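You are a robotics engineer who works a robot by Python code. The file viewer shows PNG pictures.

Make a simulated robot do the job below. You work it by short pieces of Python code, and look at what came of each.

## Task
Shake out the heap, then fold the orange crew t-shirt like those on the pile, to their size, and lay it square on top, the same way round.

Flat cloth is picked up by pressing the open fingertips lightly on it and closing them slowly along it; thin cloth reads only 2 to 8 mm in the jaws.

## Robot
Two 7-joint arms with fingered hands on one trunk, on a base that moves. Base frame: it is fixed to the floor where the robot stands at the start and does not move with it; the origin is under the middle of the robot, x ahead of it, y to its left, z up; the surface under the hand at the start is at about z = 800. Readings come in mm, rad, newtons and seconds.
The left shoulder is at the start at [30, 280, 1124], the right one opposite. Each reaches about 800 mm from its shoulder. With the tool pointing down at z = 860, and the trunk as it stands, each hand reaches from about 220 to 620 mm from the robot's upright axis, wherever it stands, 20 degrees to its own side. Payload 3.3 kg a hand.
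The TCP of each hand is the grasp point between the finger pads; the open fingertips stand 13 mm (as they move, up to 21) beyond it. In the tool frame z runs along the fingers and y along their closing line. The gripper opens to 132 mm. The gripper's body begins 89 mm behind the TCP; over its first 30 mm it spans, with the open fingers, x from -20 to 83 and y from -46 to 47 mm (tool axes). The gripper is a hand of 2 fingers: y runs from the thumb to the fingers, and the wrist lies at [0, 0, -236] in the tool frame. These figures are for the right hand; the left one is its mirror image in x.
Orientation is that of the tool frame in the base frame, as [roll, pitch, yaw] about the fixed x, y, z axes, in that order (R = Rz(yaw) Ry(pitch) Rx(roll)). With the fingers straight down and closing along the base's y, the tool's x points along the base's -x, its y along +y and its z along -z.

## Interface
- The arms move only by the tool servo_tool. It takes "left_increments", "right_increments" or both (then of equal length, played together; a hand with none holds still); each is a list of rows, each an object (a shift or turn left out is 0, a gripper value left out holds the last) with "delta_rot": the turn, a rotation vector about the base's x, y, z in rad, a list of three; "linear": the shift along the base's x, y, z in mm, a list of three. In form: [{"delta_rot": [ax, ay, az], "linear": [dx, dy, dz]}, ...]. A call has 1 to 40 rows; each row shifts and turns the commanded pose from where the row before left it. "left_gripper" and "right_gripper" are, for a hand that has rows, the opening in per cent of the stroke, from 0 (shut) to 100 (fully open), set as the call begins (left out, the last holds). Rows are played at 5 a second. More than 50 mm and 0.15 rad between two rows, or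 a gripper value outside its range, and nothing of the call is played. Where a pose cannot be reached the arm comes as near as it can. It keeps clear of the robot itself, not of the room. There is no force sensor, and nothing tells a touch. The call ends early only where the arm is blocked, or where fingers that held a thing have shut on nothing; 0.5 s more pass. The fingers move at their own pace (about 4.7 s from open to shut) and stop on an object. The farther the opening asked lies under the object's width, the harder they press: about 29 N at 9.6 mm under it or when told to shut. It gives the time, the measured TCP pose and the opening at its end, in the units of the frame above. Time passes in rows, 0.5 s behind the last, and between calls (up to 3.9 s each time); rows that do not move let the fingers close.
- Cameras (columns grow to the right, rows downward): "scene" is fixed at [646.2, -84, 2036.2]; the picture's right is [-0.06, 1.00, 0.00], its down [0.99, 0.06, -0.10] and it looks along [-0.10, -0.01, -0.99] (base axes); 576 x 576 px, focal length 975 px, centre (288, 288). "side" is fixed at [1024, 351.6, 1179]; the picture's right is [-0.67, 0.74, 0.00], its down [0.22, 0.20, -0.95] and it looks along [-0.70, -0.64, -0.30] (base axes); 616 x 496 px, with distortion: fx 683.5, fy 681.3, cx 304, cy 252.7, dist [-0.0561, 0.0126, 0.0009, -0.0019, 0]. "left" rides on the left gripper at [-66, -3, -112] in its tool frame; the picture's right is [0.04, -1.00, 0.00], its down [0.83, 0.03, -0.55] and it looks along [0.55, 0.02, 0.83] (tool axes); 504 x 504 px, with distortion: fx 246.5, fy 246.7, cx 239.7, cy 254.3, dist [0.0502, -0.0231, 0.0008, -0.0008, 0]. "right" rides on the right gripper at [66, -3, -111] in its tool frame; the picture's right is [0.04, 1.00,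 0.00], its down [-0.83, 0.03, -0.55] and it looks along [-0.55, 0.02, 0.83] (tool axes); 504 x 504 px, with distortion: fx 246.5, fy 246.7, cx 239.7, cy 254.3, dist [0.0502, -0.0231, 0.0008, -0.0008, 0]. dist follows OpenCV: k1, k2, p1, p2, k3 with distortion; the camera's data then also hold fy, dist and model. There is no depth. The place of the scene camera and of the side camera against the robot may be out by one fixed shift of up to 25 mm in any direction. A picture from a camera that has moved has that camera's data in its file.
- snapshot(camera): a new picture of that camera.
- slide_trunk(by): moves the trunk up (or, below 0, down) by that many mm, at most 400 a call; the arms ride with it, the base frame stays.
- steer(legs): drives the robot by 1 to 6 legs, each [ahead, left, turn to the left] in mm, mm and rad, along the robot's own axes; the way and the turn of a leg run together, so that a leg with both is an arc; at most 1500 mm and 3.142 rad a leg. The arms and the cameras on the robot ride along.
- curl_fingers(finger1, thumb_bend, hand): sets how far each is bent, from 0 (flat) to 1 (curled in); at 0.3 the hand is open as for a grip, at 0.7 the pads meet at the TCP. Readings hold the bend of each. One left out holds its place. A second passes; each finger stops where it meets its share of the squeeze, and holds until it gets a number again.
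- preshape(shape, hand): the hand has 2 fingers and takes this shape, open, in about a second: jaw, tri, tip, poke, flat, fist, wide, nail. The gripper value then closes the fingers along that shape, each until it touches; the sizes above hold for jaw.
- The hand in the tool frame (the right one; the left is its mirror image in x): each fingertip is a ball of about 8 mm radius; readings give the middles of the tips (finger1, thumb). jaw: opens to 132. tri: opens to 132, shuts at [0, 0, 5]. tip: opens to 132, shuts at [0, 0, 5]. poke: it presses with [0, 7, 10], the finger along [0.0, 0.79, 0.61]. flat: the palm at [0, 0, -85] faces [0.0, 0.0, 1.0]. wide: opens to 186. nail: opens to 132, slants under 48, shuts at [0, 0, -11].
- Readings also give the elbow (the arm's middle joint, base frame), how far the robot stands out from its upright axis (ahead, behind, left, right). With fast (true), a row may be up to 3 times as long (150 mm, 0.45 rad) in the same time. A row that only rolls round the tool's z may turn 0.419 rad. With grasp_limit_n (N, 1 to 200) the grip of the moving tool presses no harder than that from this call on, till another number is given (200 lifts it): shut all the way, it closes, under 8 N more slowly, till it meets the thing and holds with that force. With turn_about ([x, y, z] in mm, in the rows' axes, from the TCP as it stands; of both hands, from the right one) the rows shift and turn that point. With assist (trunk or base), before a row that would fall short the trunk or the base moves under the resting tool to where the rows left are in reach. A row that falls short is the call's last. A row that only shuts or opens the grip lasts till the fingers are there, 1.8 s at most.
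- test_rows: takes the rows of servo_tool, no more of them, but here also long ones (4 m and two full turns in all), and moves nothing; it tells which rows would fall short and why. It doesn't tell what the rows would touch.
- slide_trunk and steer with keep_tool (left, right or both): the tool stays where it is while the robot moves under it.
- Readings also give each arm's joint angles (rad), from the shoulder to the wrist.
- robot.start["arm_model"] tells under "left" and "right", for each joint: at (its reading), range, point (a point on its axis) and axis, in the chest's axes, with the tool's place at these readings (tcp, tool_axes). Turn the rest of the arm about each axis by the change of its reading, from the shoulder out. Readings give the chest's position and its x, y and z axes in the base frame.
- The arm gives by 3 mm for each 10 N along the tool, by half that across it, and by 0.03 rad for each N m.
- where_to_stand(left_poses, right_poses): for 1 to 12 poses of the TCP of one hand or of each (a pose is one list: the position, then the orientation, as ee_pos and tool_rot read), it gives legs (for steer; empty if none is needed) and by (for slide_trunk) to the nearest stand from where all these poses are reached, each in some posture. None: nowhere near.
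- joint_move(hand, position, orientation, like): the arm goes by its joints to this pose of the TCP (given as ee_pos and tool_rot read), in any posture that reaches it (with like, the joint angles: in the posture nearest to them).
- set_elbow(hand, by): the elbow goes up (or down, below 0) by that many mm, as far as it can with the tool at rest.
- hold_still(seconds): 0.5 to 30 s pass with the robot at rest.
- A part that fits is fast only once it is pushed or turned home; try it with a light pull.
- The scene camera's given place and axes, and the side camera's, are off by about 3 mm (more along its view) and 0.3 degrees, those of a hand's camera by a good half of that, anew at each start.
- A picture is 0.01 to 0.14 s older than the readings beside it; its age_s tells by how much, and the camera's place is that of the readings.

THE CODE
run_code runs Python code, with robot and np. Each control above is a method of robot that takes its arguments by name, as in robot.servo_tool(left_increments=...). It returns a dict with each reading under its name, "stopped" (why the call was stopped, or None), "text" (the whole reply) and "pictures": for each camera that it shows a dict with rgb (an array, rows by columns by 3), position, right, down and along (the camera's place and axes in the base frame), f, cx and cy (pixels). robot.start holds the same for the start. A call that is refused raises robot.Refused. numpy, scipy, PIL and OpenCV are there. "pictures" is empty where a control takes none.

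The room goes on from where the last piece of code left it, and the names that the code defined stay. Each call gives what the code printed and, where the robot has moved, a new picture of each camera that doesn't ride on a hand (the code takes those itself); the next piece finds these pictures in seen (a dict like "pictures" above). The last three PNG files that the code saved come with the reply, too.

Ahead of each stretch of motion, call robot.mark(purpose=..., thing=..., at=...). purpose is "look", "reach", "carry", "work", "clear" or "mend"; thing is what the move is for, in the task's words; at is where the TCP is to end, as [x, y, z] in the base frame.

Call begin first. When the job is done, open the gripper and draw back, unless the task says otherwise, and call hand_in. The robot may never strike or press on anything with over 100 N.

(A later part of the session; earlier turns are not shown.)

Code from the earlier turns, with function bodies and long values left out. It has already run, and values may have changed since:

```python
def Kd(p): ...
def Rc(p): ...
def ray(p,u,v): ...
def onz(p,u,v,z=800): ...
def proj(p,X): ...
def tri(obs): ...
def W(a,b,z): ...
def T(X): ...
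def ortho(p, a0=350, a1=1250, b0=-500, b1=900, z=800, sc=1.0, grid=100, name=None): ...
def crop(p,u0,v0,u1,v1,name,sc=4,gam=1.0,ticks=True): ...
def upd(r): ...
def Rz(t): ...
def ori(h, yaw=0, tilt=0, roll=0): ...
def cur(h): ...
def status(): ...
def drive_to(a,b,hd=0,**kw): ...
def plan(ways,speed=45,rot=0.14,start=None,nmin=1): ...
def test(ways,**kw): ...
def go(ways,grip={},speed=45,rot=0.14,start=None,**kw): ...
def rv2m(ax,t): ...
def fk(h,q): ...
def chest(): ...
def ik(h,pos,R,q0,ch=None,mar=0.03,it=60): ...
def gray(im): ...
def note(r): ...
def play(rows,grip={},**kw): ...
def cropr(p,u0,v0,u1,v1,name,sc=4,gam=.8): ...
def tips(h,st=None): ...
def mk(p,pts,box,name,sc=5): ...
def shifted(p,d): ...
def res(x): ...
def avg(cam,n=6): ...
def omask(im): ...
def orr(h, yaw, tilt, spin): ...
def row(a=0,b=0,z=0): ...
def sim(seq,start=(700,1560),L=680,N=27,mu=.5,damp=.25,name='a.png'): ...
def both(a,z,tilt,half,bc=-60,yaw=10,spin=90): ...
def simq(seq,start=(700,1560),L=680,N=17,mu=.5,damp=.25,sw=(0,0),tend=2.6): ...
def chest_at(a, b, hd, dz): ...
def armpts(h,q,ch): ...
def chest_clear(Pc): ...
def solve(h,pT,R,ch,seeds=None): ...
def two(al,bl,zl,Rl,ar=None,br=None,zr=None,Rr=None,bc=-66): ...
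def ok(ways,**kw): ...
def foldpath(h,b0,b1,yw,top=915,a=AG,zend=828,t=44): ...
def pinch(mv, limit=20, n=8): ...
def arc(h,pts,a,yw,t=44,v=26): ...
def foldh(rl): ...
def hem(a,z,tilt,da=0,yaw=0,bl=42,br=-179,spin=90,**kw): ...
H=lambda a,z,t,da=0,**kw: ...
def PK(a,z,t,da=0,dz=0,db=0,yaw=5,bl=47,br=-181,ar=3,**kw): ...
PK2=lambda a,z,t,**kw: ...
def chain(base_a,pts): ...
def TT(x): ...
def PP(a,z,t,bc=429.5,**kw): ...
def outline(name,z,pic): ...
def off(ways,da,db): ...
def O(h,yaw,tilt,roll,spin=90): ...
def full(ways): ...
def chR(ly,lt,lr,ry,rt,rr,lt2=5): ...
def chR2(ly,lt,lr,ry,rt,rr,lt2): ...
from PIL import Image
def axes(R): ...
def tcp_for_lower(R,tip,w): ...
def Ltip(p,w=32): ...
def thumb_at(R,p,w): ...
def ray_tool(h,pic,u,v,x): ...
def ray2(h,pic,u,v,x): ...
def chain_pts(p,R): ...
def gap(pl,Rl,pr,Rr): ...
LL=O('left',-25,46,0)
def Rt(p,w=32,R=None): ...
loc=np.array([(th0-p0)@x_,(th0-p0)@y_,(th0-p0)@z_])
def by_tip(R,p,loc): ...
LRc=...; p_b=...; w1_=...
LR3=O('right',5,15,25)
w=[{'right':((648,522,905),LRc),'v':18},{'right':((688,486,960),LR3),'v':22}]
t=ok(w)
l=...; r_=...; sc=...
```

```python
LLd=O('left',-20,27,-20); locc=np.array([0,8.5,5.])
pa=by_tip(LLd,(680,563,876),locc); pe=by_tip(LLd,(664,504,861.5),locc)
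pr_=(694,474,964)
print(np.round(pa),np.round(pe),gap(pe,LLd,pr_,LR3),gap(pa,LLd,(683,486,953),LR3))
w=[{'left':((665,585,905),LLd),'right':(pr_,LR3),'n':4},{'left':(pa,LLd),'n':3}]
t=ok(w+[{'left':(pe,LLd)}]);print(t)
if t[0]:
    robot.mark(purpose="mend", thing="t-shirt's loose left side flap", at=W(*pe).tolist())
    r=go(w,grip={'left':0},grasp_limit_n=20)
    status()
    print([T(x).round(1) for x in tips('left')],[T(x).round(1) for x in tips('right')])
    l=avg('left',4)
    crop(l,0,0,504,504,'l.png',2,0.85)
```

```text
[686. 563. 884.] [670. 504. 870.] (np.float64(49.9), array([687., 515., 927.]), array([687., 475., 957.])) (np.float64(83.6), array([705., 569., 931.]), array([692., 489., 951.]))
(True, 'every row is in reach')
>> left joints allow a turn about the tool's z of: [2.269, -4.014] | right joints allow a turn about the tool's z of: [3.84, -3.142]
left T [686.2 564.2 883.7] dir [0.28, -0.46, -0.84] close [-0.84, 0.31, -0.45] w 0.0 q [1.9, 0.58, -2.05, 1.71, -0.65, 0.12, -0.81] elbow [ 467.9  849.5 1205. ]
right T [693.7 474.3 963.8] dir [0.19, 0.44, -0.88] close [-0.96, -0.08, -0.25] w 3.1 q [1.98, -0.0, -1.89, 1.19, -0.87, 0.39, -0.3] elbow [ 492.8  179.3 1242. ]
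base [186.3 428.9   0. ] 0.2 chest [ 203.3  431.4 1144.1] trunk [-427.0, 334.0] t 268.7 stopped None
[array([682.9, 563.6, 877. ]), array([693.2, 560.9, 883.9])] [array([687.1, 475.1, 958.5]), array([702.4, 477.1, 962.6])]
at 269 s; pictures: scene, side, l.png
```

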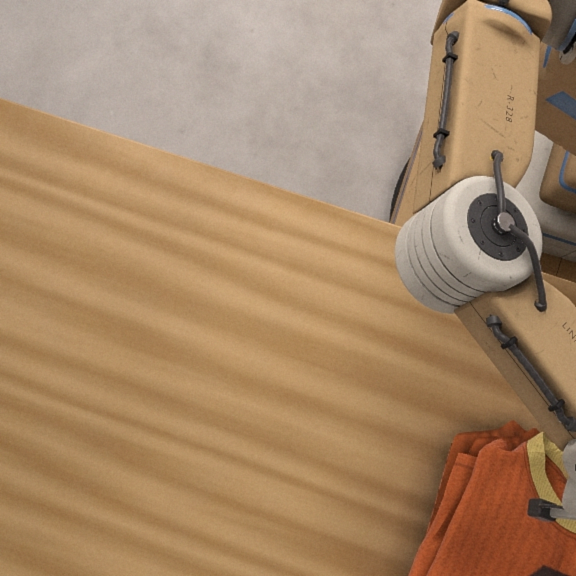

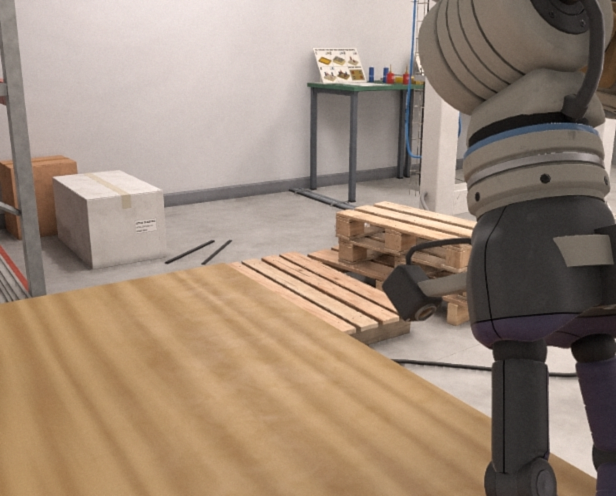

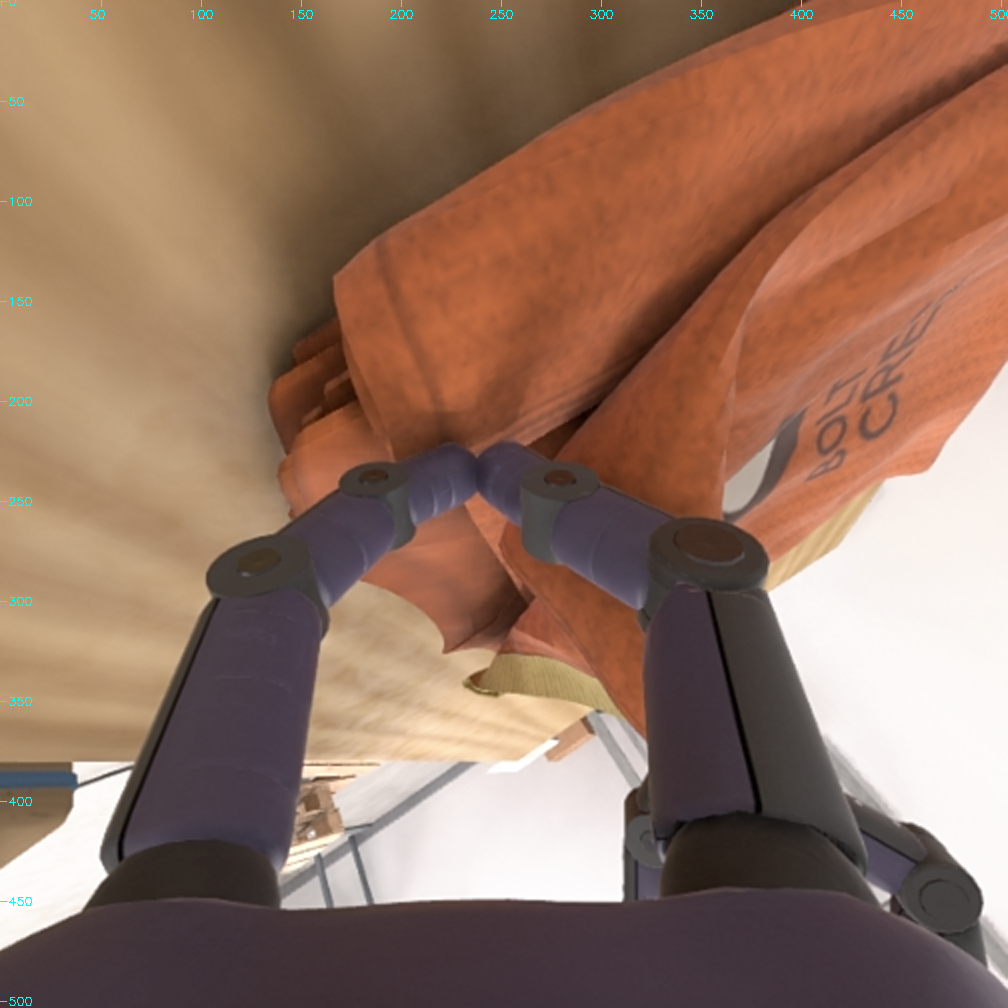

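```python
th0=T(tips('left')[0]); p0=T(cur('left')[0]); x_,y_,z_=axes(cur('left')[1])
locl=np.array([(th0-p0)@x_,(th0-p0)@y_,(th0-p0)@z_])
w=[{'left':(by_tip(LLd,(681,563,860.5),locl),LLd),'n':2},{'left':(by_tip(LLd,(672,533,860.5),locl),LLd),'n':4}]
t=ok(w);print(t)
if t[0]:
    lb=l
    r=go(w)
    status()
    print([T(x).round(1) for x in tips('left')],np.round(w[-1]['left'][0],1))
    l=avg('left',4); sc=avg('scene',3)
    crop(l,0,0,504,504,'l.png',2,0.85); crop(sc,390,400,576,576,'b.png',5,0.8)
```

```text
(True, 'every row is in reach')
>> left joints allow a turn about the tool's z of: [2.443, -4.014]
left T [676.3 534.9 871.6] dir [0.29, -0.47, -0.83] close [-0.84, 0.3, -0.46] w 0.0 q [1.85, 0.52, -2.02, 1.74, -0.64, 0.02, -0.75] elbow [ 478.   834.6 1196. ]
right T [694.7 474.2 964.2] dir [0.2, 0.44, -0.87] close [-0.96, -0.08, -0.26] w 3.1 q [1.98, -0.0, -1.89, 1.2, -0.86, 0.38, -0.31] elbow [ 493.   178.4 1242. ]
base [186.3 428.9   0. ] 0.3 chest [ 202.6  431.7 1144.2] trunk [-427.0, 334.0] t 270.5 stopped None
[array([677.2, 533.1, 867.8]), array([685.3, 530.1, 870.6])] [675.3 533.6 867.2]
at 271 s; pictures: scene, side, l.png, b.png
```

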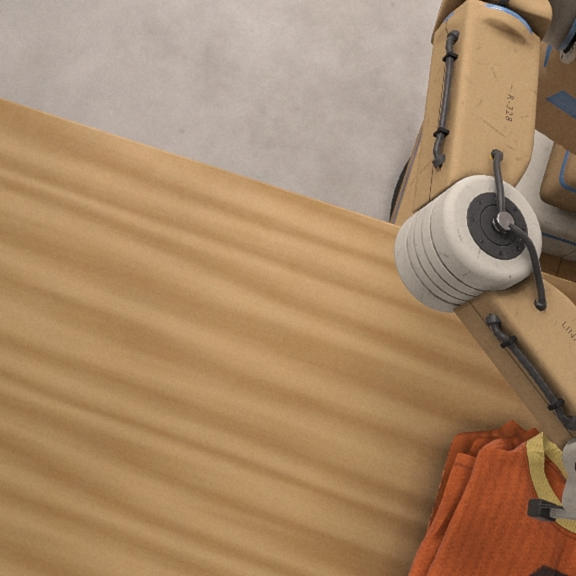

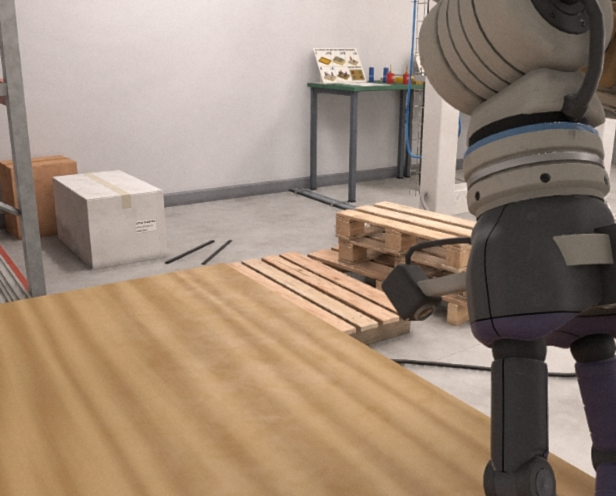

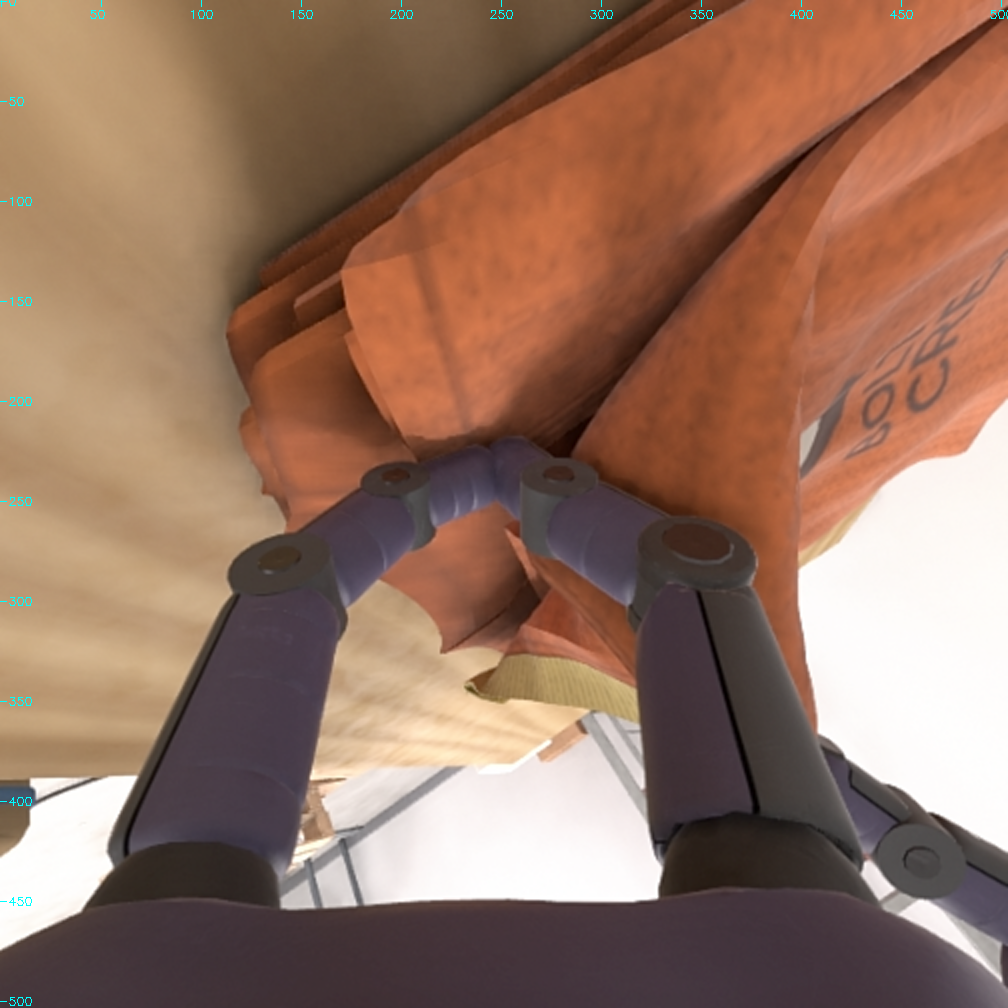

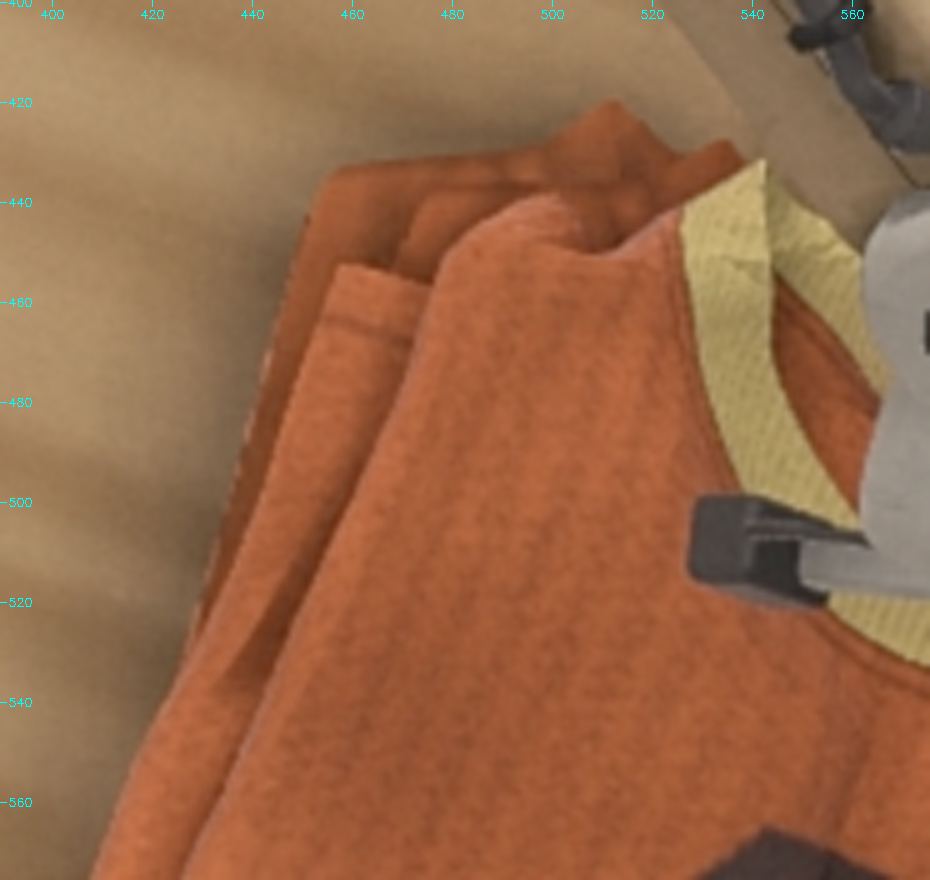

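```python
for z in(850,858): print(z,[T(onz(l,u,v,z)).round(0).tolist() for u,v in [(171,135),(215,88),(275,52),(345,18),(378,0)]])
print('slab',[T(onz(l,u,v,850)).round(0).tolist() for u,v in [(126,184),(145,168),(170,156)]])
print('second',[T(onz(l,u,v,833)).round(0).tolist() for u,v in [(120,215)]],'bottom',[T(onz(l,u,v,815)).round(0).tolist() for u,v in [(113,163),(140,141)]])
print('body hem',[T(onz(l,u,v,857)).round(0).tolist() for u,v in [(252,265),(262,282),(271,299)]])
print('before',[T(onz(lb,u,v,850)).round(0).tolist() for u,v in [(167,138),(190,116),(300,50),(395,0)]])
crop(l,100,60,330,340,'a.png',4,0.85)
```

```text
850 [[679.0, 590.0, 850.0], [702.0, 595.0, 850.0], [728.0, 592.0, 850.0], [758.0, 587.0, 850.0], [773.0, 585.0, 850.0]]
858 [[679.0, 595.0, 858.0], [700.0, 599.0, 858.0], [723.0, 596.0, 858.0], [751.0, 592.0, 858.0], [765.0, 590.0, 858.0]]
slab [[654.0, 585.0, 850.0], [664.0, 586.0, 850.0], [674.0, 584.0, 850.0]]
second [[635.0, 563.0, 833.0]] bottom [[648.0, 577.0, 815.0], [666.0, 578.0, 815.0]]
body hem [[675.0, 484.0, 857.0], [673.0, 449.0, 857.0], [670.0, 403.0, 857.0]]
before [[688.0, 613.0, 850.0], [701.0, 614.0, 850.0], [756.0, 609.0, 850.0], [805.0, 601.0, 850.0]]
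at 271 s; pictures: a.png
```

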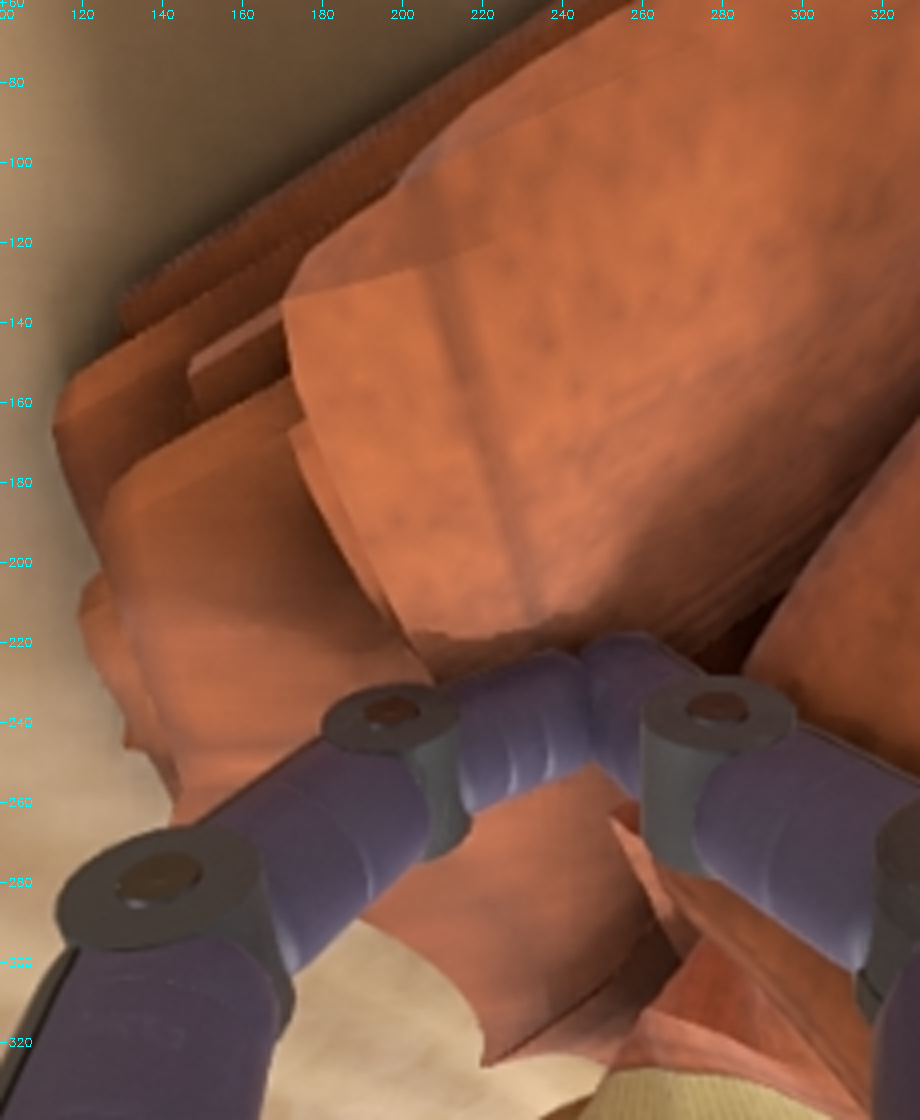

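```python
p0=T(cur('left')[0])
w=[{'left':(tuple(p0+[-2,-7,1.5]),None),'n':1},{'left':(tuple(p0+[-9,-28,1.5]),None),'n':3}]
print(gap(w[-1]['left'][0],LLd,(694.7,474,964),LR3))
t=ok(w);print(t)
if t[0]:
    r=go(w)
    status()
    print([T(x).round(1) for x in tips('left')])
    l=avg('left',4)
    crop(l,0,0,504,504,'l.png',2,0.85)
```

```text
(np.float64(50.5), array([685., 518., 930.]), array([688., 475., 957.]))
(True, 'every row is in reach')
>> left joints allow a turn about the tool's z of: [2.443, -4.014]
left T [667.  507.  871.4] dir [0.29, -0.47, -0.84] close [-0.84, 0.3, -0.46] w 0.0 q [1.84, 0.46, -2.0, 1.76, -0.66, -0.03, -0.68] elbow [ 485.9  815.9 1195. ]
right T [694.3 474.1 964. ] dir [0.2, 0.44, -0.87] close [-0.96, -0.08, -0.26] w 3.1 q [1.98, -0.0, -1.89, 1.2, -0.86, 0.38, -0.3] elbow [ 493.   178.4 1242. ]
base [186.3 428.9   0. ] 0.3 chest [ 202.9  431.3 1144.2] trunk [-427.0, 334.0] t 271.7 stopped None
[array([667.8, 505.1, 867.6]), array([675.9, 502.1, 870.4])]
at 272 s; pictures: scene, side, l.png
```

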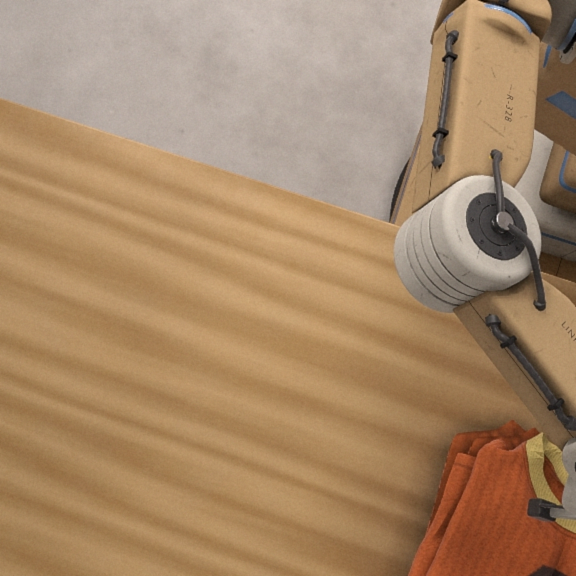

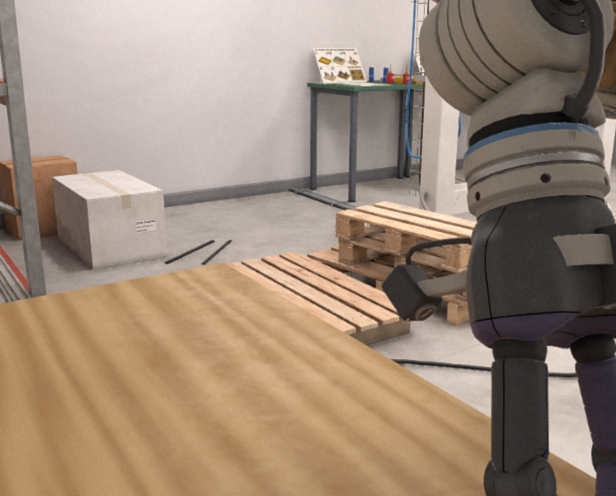

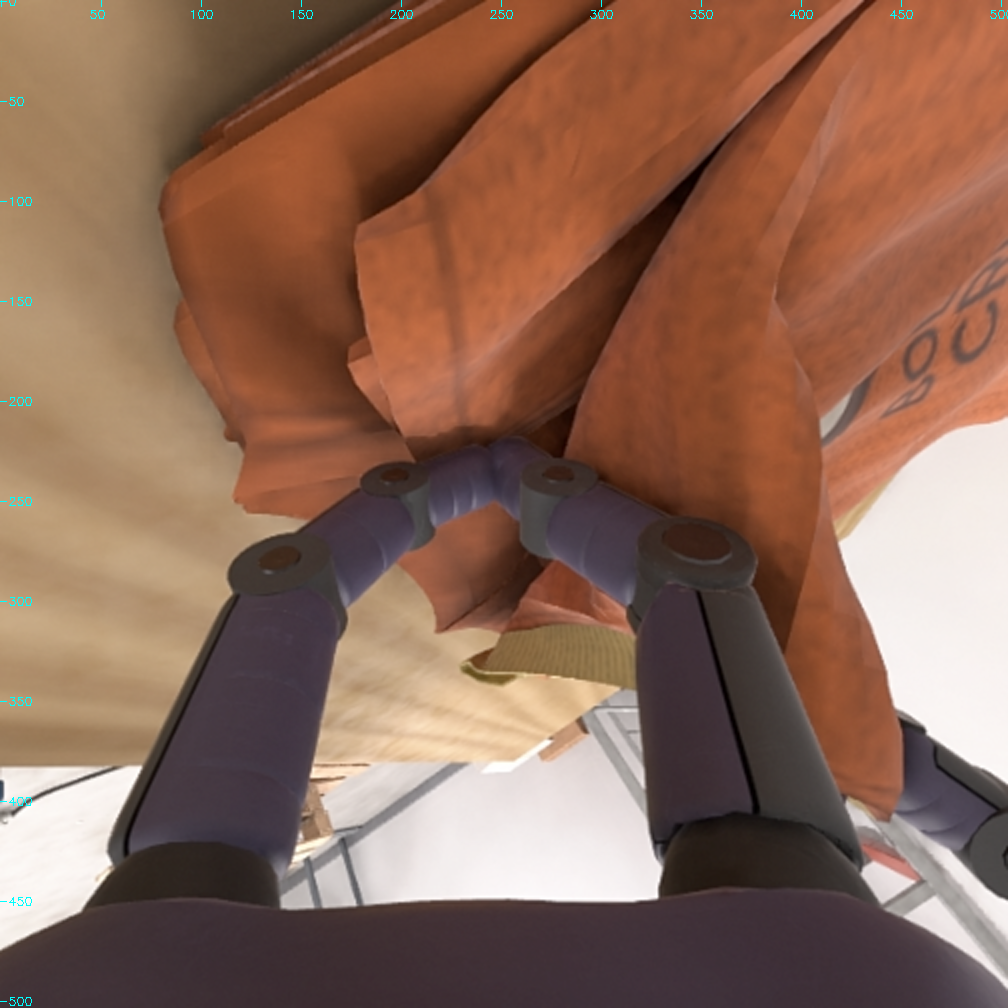

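```python
for z in(858,): print(z,[T(onz(l,u,v,z)).round(0).tolist() for u,v in [(178,113),(210,93),(260,30),(295,0)]])
p0=T(cur('left')[0])
w=[{'left':(tuple(p0+[-3,3,20]),None),'n':2},{'left':((635,560,925),O('left',-22,38,-8)),'v':35},{'left':((615,615,930),LL),'v':35}]
t=ok(w);print(t)
if t[0]:
    robot.mark(purpose="mend", thing="t-shirt's loose left side flap", at=W(615,615,930).tolist())
    r=go(w)
    status()
    l=avg('left',4); sc=avg('scene',3)
    crop(l,0,0,504,504,'l.png',2,0.85); crop(sc,390,400,576,576,'b.png',5,0.8)
```

```text
858 [[676.0, 571.0, 858.0], [688.0, 570.0, 858.0], [710.0, 576.0, 858.0], [723.0, 577.0, 858.0]]
(True, 'every row is in reach')
>> left joints allow a turn about the tool's z of: [2.443, -3.491]
left T [613.8 613.4 928.2] dir [0.65, -0.31, -0.69] close [-0.63, 0.29, -0.72] w 0.0 q [2.05, 0.78, -2.08, 2.45, -0.83, -0.68, -0.54] elbow [ 426.5  897.7 1228. ]
right T [694.3 474.1 964.1] dir [0.2, 0.44, -0.87] close [-0.96, -0.08, -0.26] w 3.1 q [1.98, -0.0, -1.89, 1.2, -0.86, 0.38, -0.31] elbow [ 493.3  177.4 1242. ]
base [186.3 428.9   0. ] 0.2 chest [ 202.4  431.8 1145.3] trunk [-427.0, 334.0] t 273.5 stopped None
at 275 s; pictures: scene, side, l.png, b.png
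```

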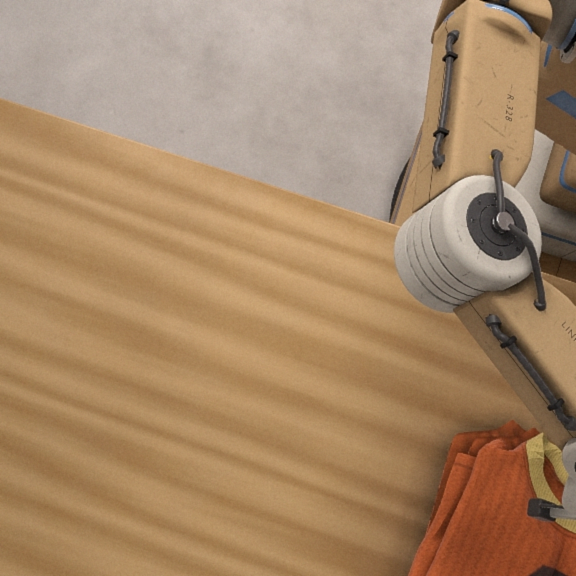

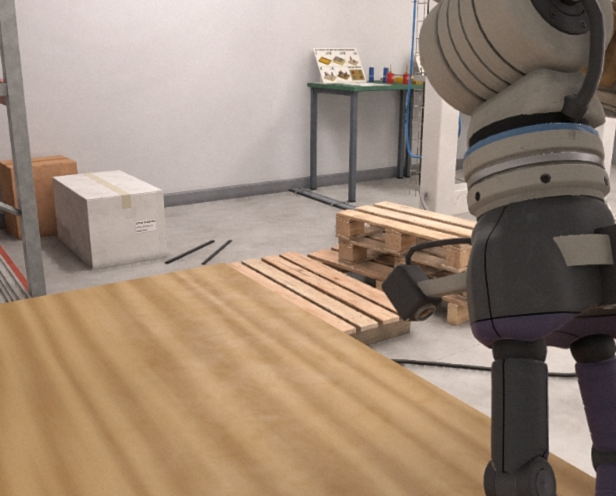

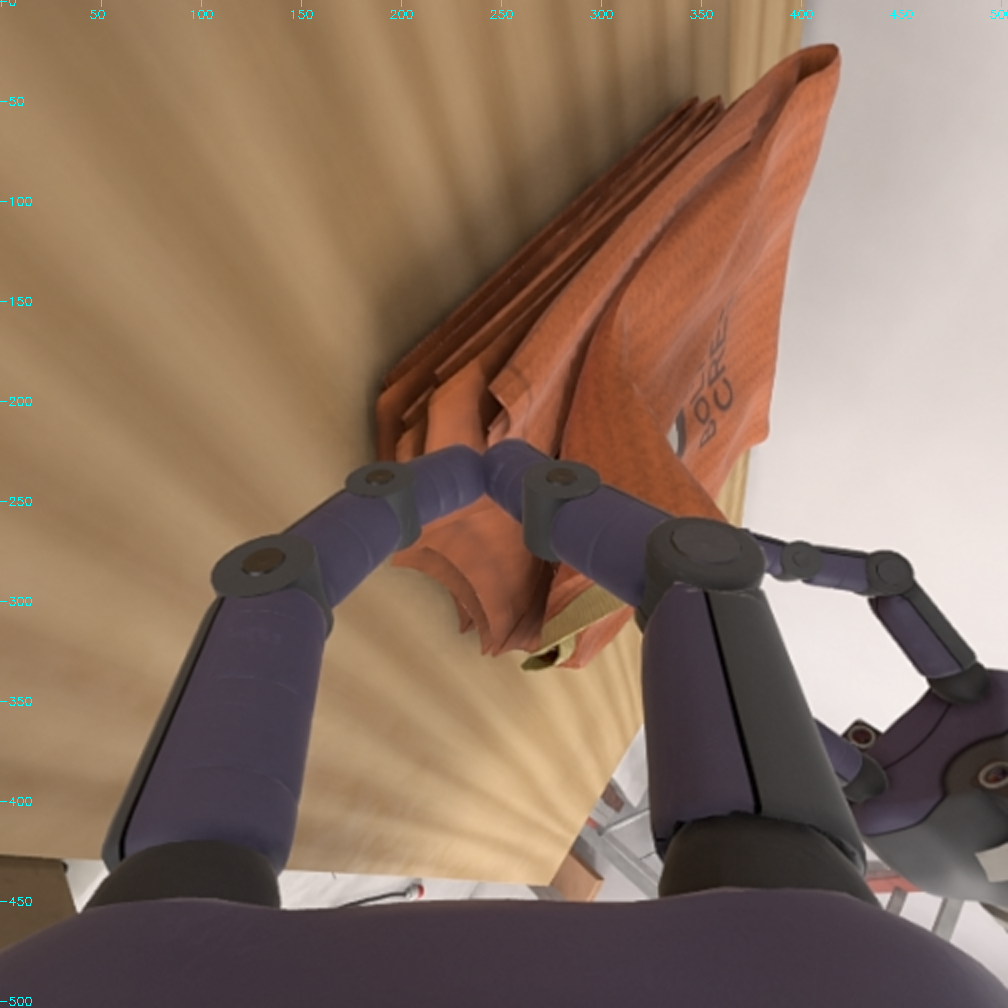

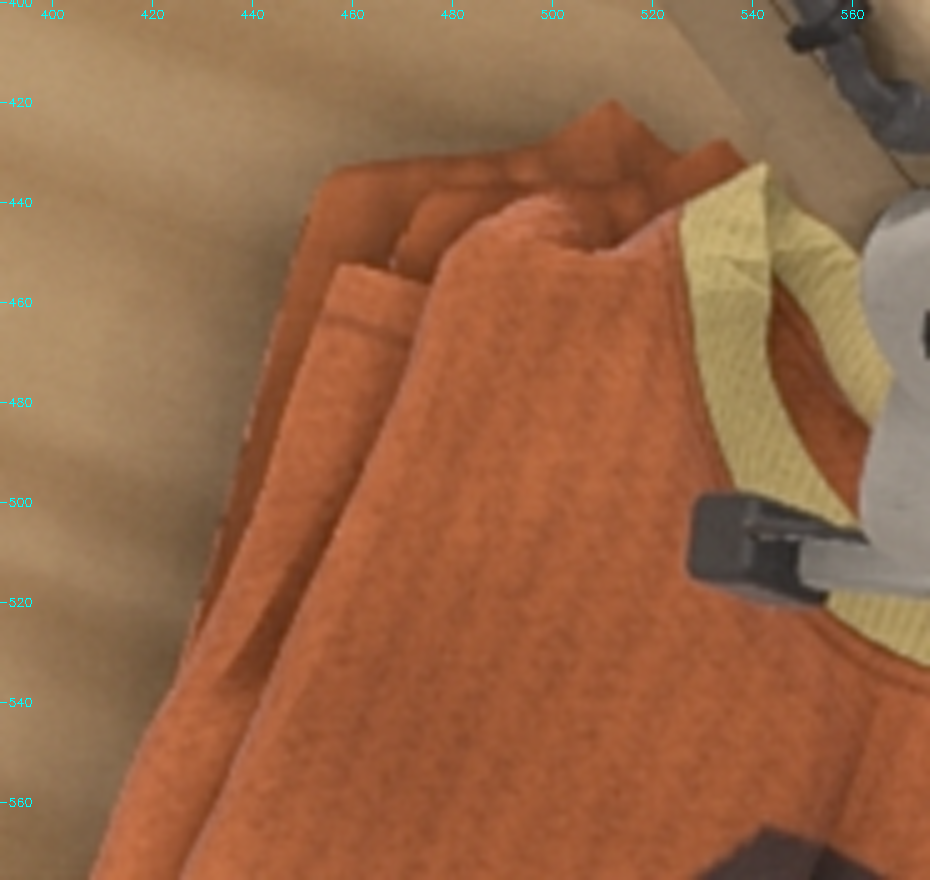

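```python
LR4=O('right',10,30,22)
w=[{'right':((672,505,940),LR3),'v':20},{'right':((648,528,903),O('right',8,24,23)),'v':18},{'right':((633,534,877),LR4),'v':12}]
print(gap((614,613,928),LL,(633,534,877),LR4))
t=ok(w);print(t)
if t[0]:
    robot.mark(purpose="mend", thing="t-shirt's left shoulder", at=W(633,534,877).tolist())
    r=go(w)
    status()
    print([T(x).round(1) for x in tips('right')])
    l=avg('left',4); r_=avg('right',3); sc=avg('scene',3)
    crop(l,0,0,504,504,'l.png',2,0.85); crop(r_,0,0,504,504,'r.png',2,0.85); crop(sc,390,400,576,576,'b.png',5,0.8)
```

```text
(np.float64(87.6), array([623., 609., 931.]), array([643., 529., 901.]))
(True, 'every row is in reach')
>> right joints allow a turn about the tool's z of: [3.84, -1.396]
left T [614.  613.2 927.8] dir [0.65, -0.31, -0.7] close [-0.63, 0.29, -0.72] w 0.5 q [2.05, 0.78, -2.08, 2.44, -0.84, -0.67, -0.53] elbow [ 427.7  896.9 1228. ]
right T [633.1 533.6 877.2] dir [0.39, 0.44, -0.81] close [-0.85, -0.15, -0.5] w 3.1 q [1.84, -0.11, -1.94, 1.56, -0.75, -0.24, -0.18] elbow [ 499.6  209.  1199. ]
base [186.3 428.9   0. ] 0.2 chest [ 202.4  431.8 1145.3] trunk [-427.0, 334.0] t 279.1 stopped None
[array([628. , 533.9, 870.3]), array([641.6, 537. , 878.2])]
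at 279 s; pictures: scene, side, l.png, r.png, b.png
```

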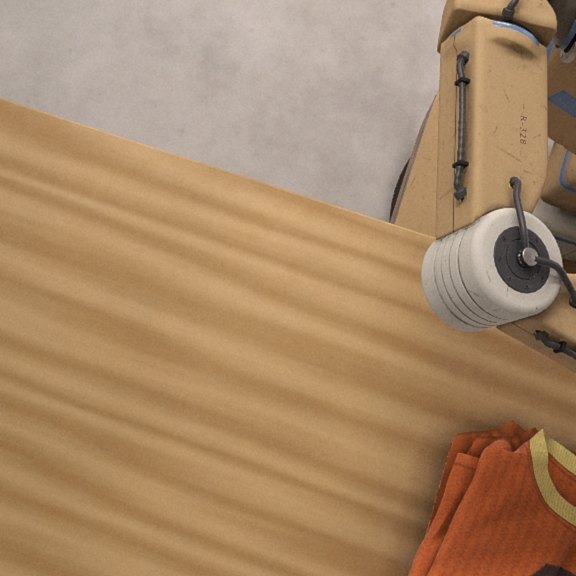

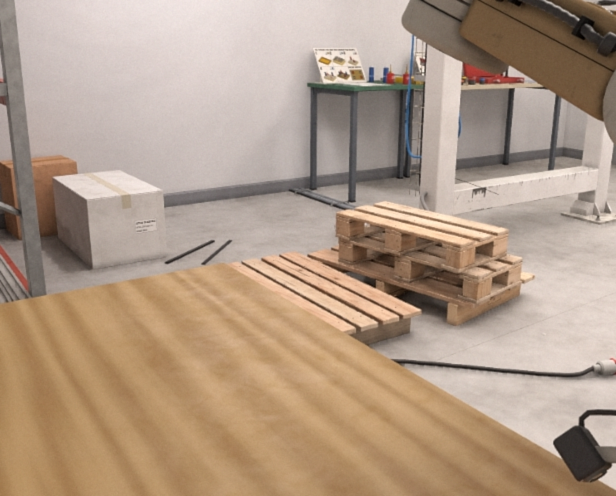

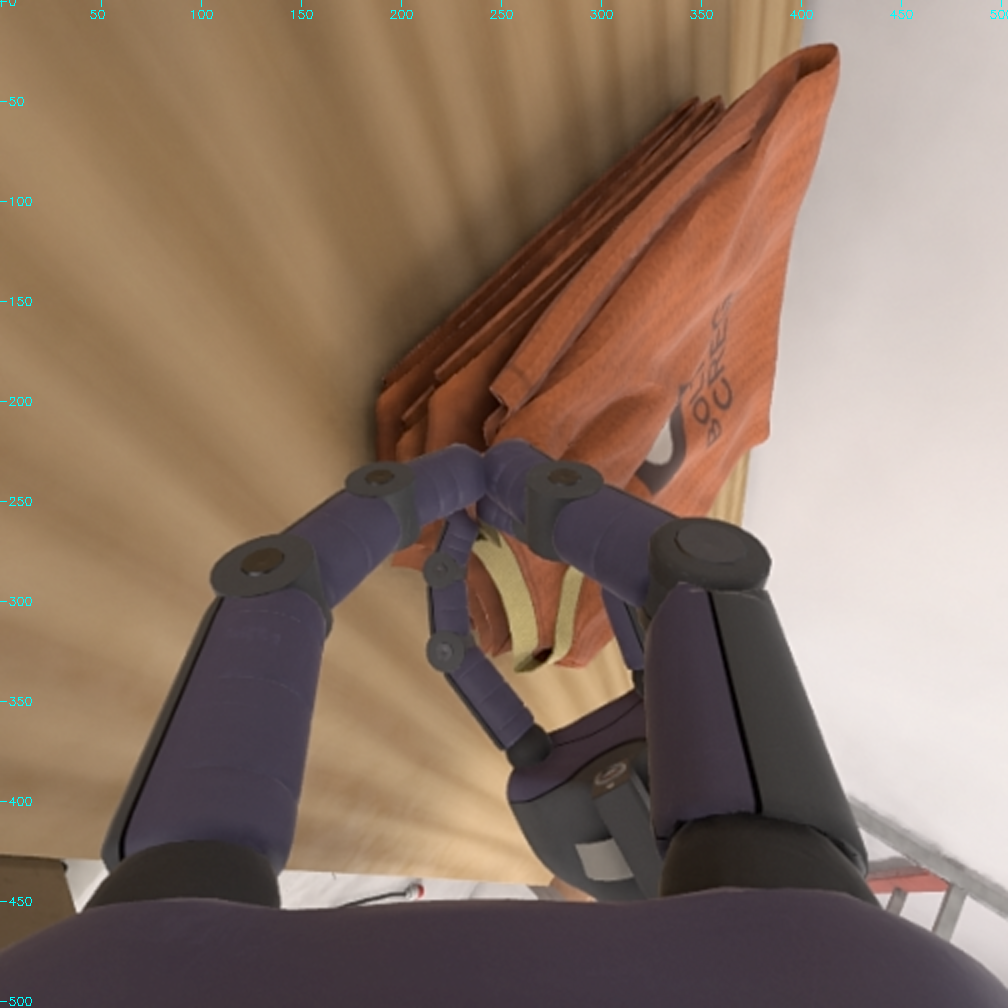

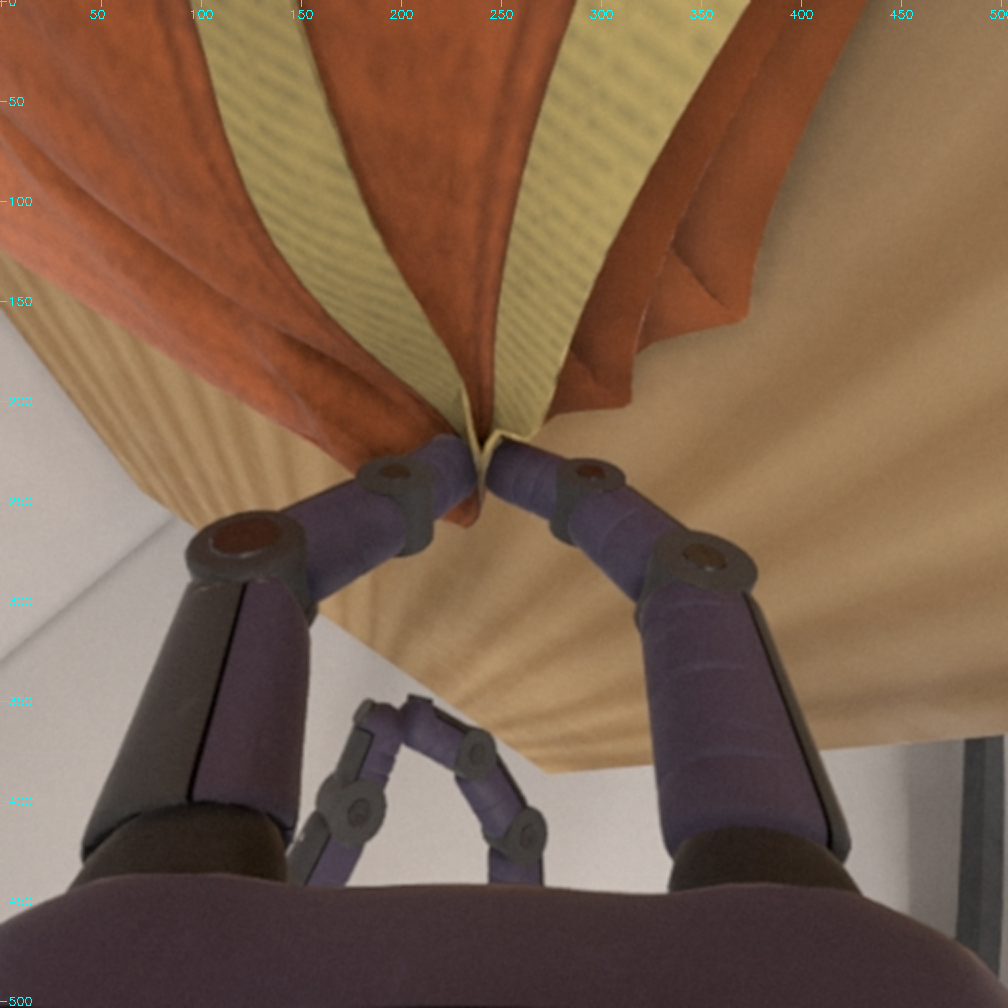

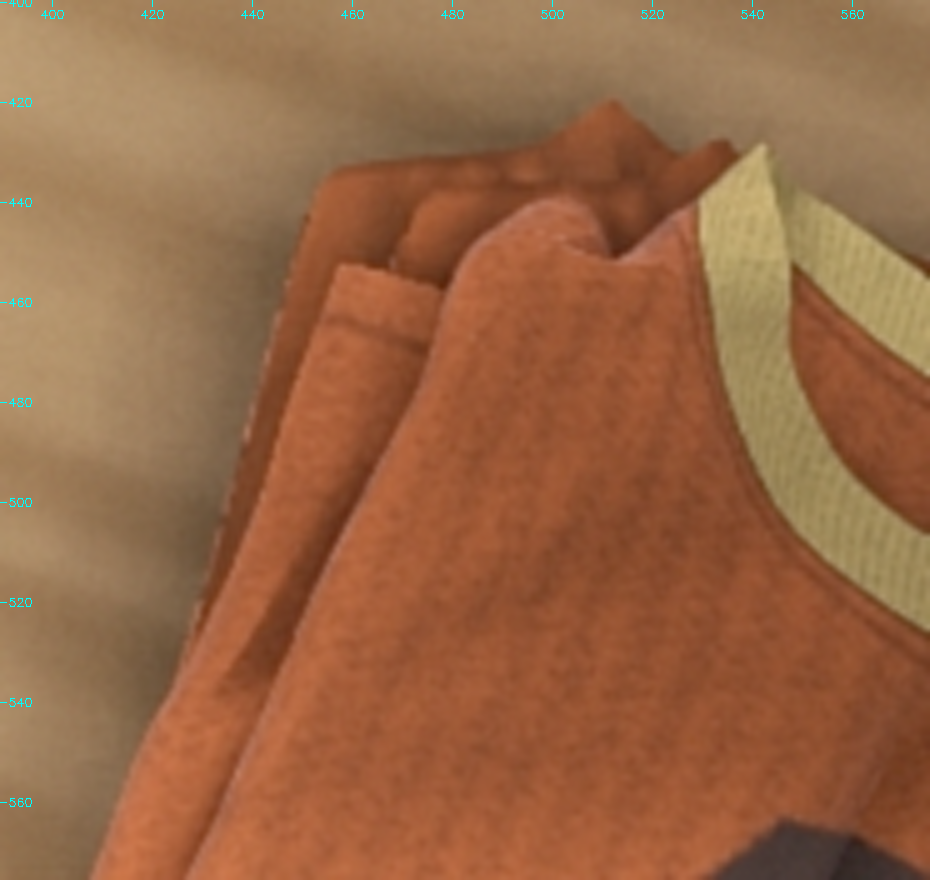

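```python
w=[{'right':((634,531,881),LR4),'left':(None,None),'n':4},
   {'right':((616,515,915),LR4),'left':((620,615,960),LL),'n':2},
   {'right':((650,410,1010),O('right',8,25,10)),'left':((670,590,1040),O('left',-12,30,0)),'v':42},
   {'right':((725,300,1095),orr('right',5,18,90)),'left':((725,555,1095),orr('left',-5,18,90)),'v':42}]
t=ok(w);print(t)
if t[0]:
    robot.mark(purpose="clear", thing="folded t-shirt", at=W(725,300,1095).tolist())
    r=go(w,grip={'right':35,'left':35})
    status()
    l=avg('left',4); r_=avg('right',4); sc=avg('scene',3)
    fin1=dict(l=l,r=r_,sc=sc)
    outline('pl.png',864,l); outline('pr.png',864,r_)
    im=np.hstack([l['rgb'],r_['rgb']]).astype(np.uint8); Image.fromarray(im).resize((1612,806),Image.LANCZOS).save('both.png')
```

```text
(True, 'every row is in reach')
>> left joints allow a turn about the tool's z of: [2.793, -3.84] | right joints allow a turn about the tool's z of: [3.84, -2.618]
left T [ 723.6  554.9 1094.8] dir [0.31, -0.02, -0.95] close [-0.95, 0.09, -0.31] w 46.8 q [2.37, -0.08, -2.18, 0.94, -1.28, 0.74, -0.66] elbow [ 438.4  664.2 1331. ]
right T [ 725.   300.9 1094. ] dir [0.31, 0.03, -0.95] close [-0.95, -0.08, -0.31] w 46.3 q [2.36, -0.06, -2.16, 0.94, -1.3, 0.72, -0.68] elbow [ 442.  192. 1330.]
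base [186.3 428.9   0. ] 0.2 chest [ 202.9  430.1 1145.4] trunk [-427.0, 334.0] t 283.4 stopped None
at 283 s; pictures: scene, side, pl.png, pr.png, both.png
```

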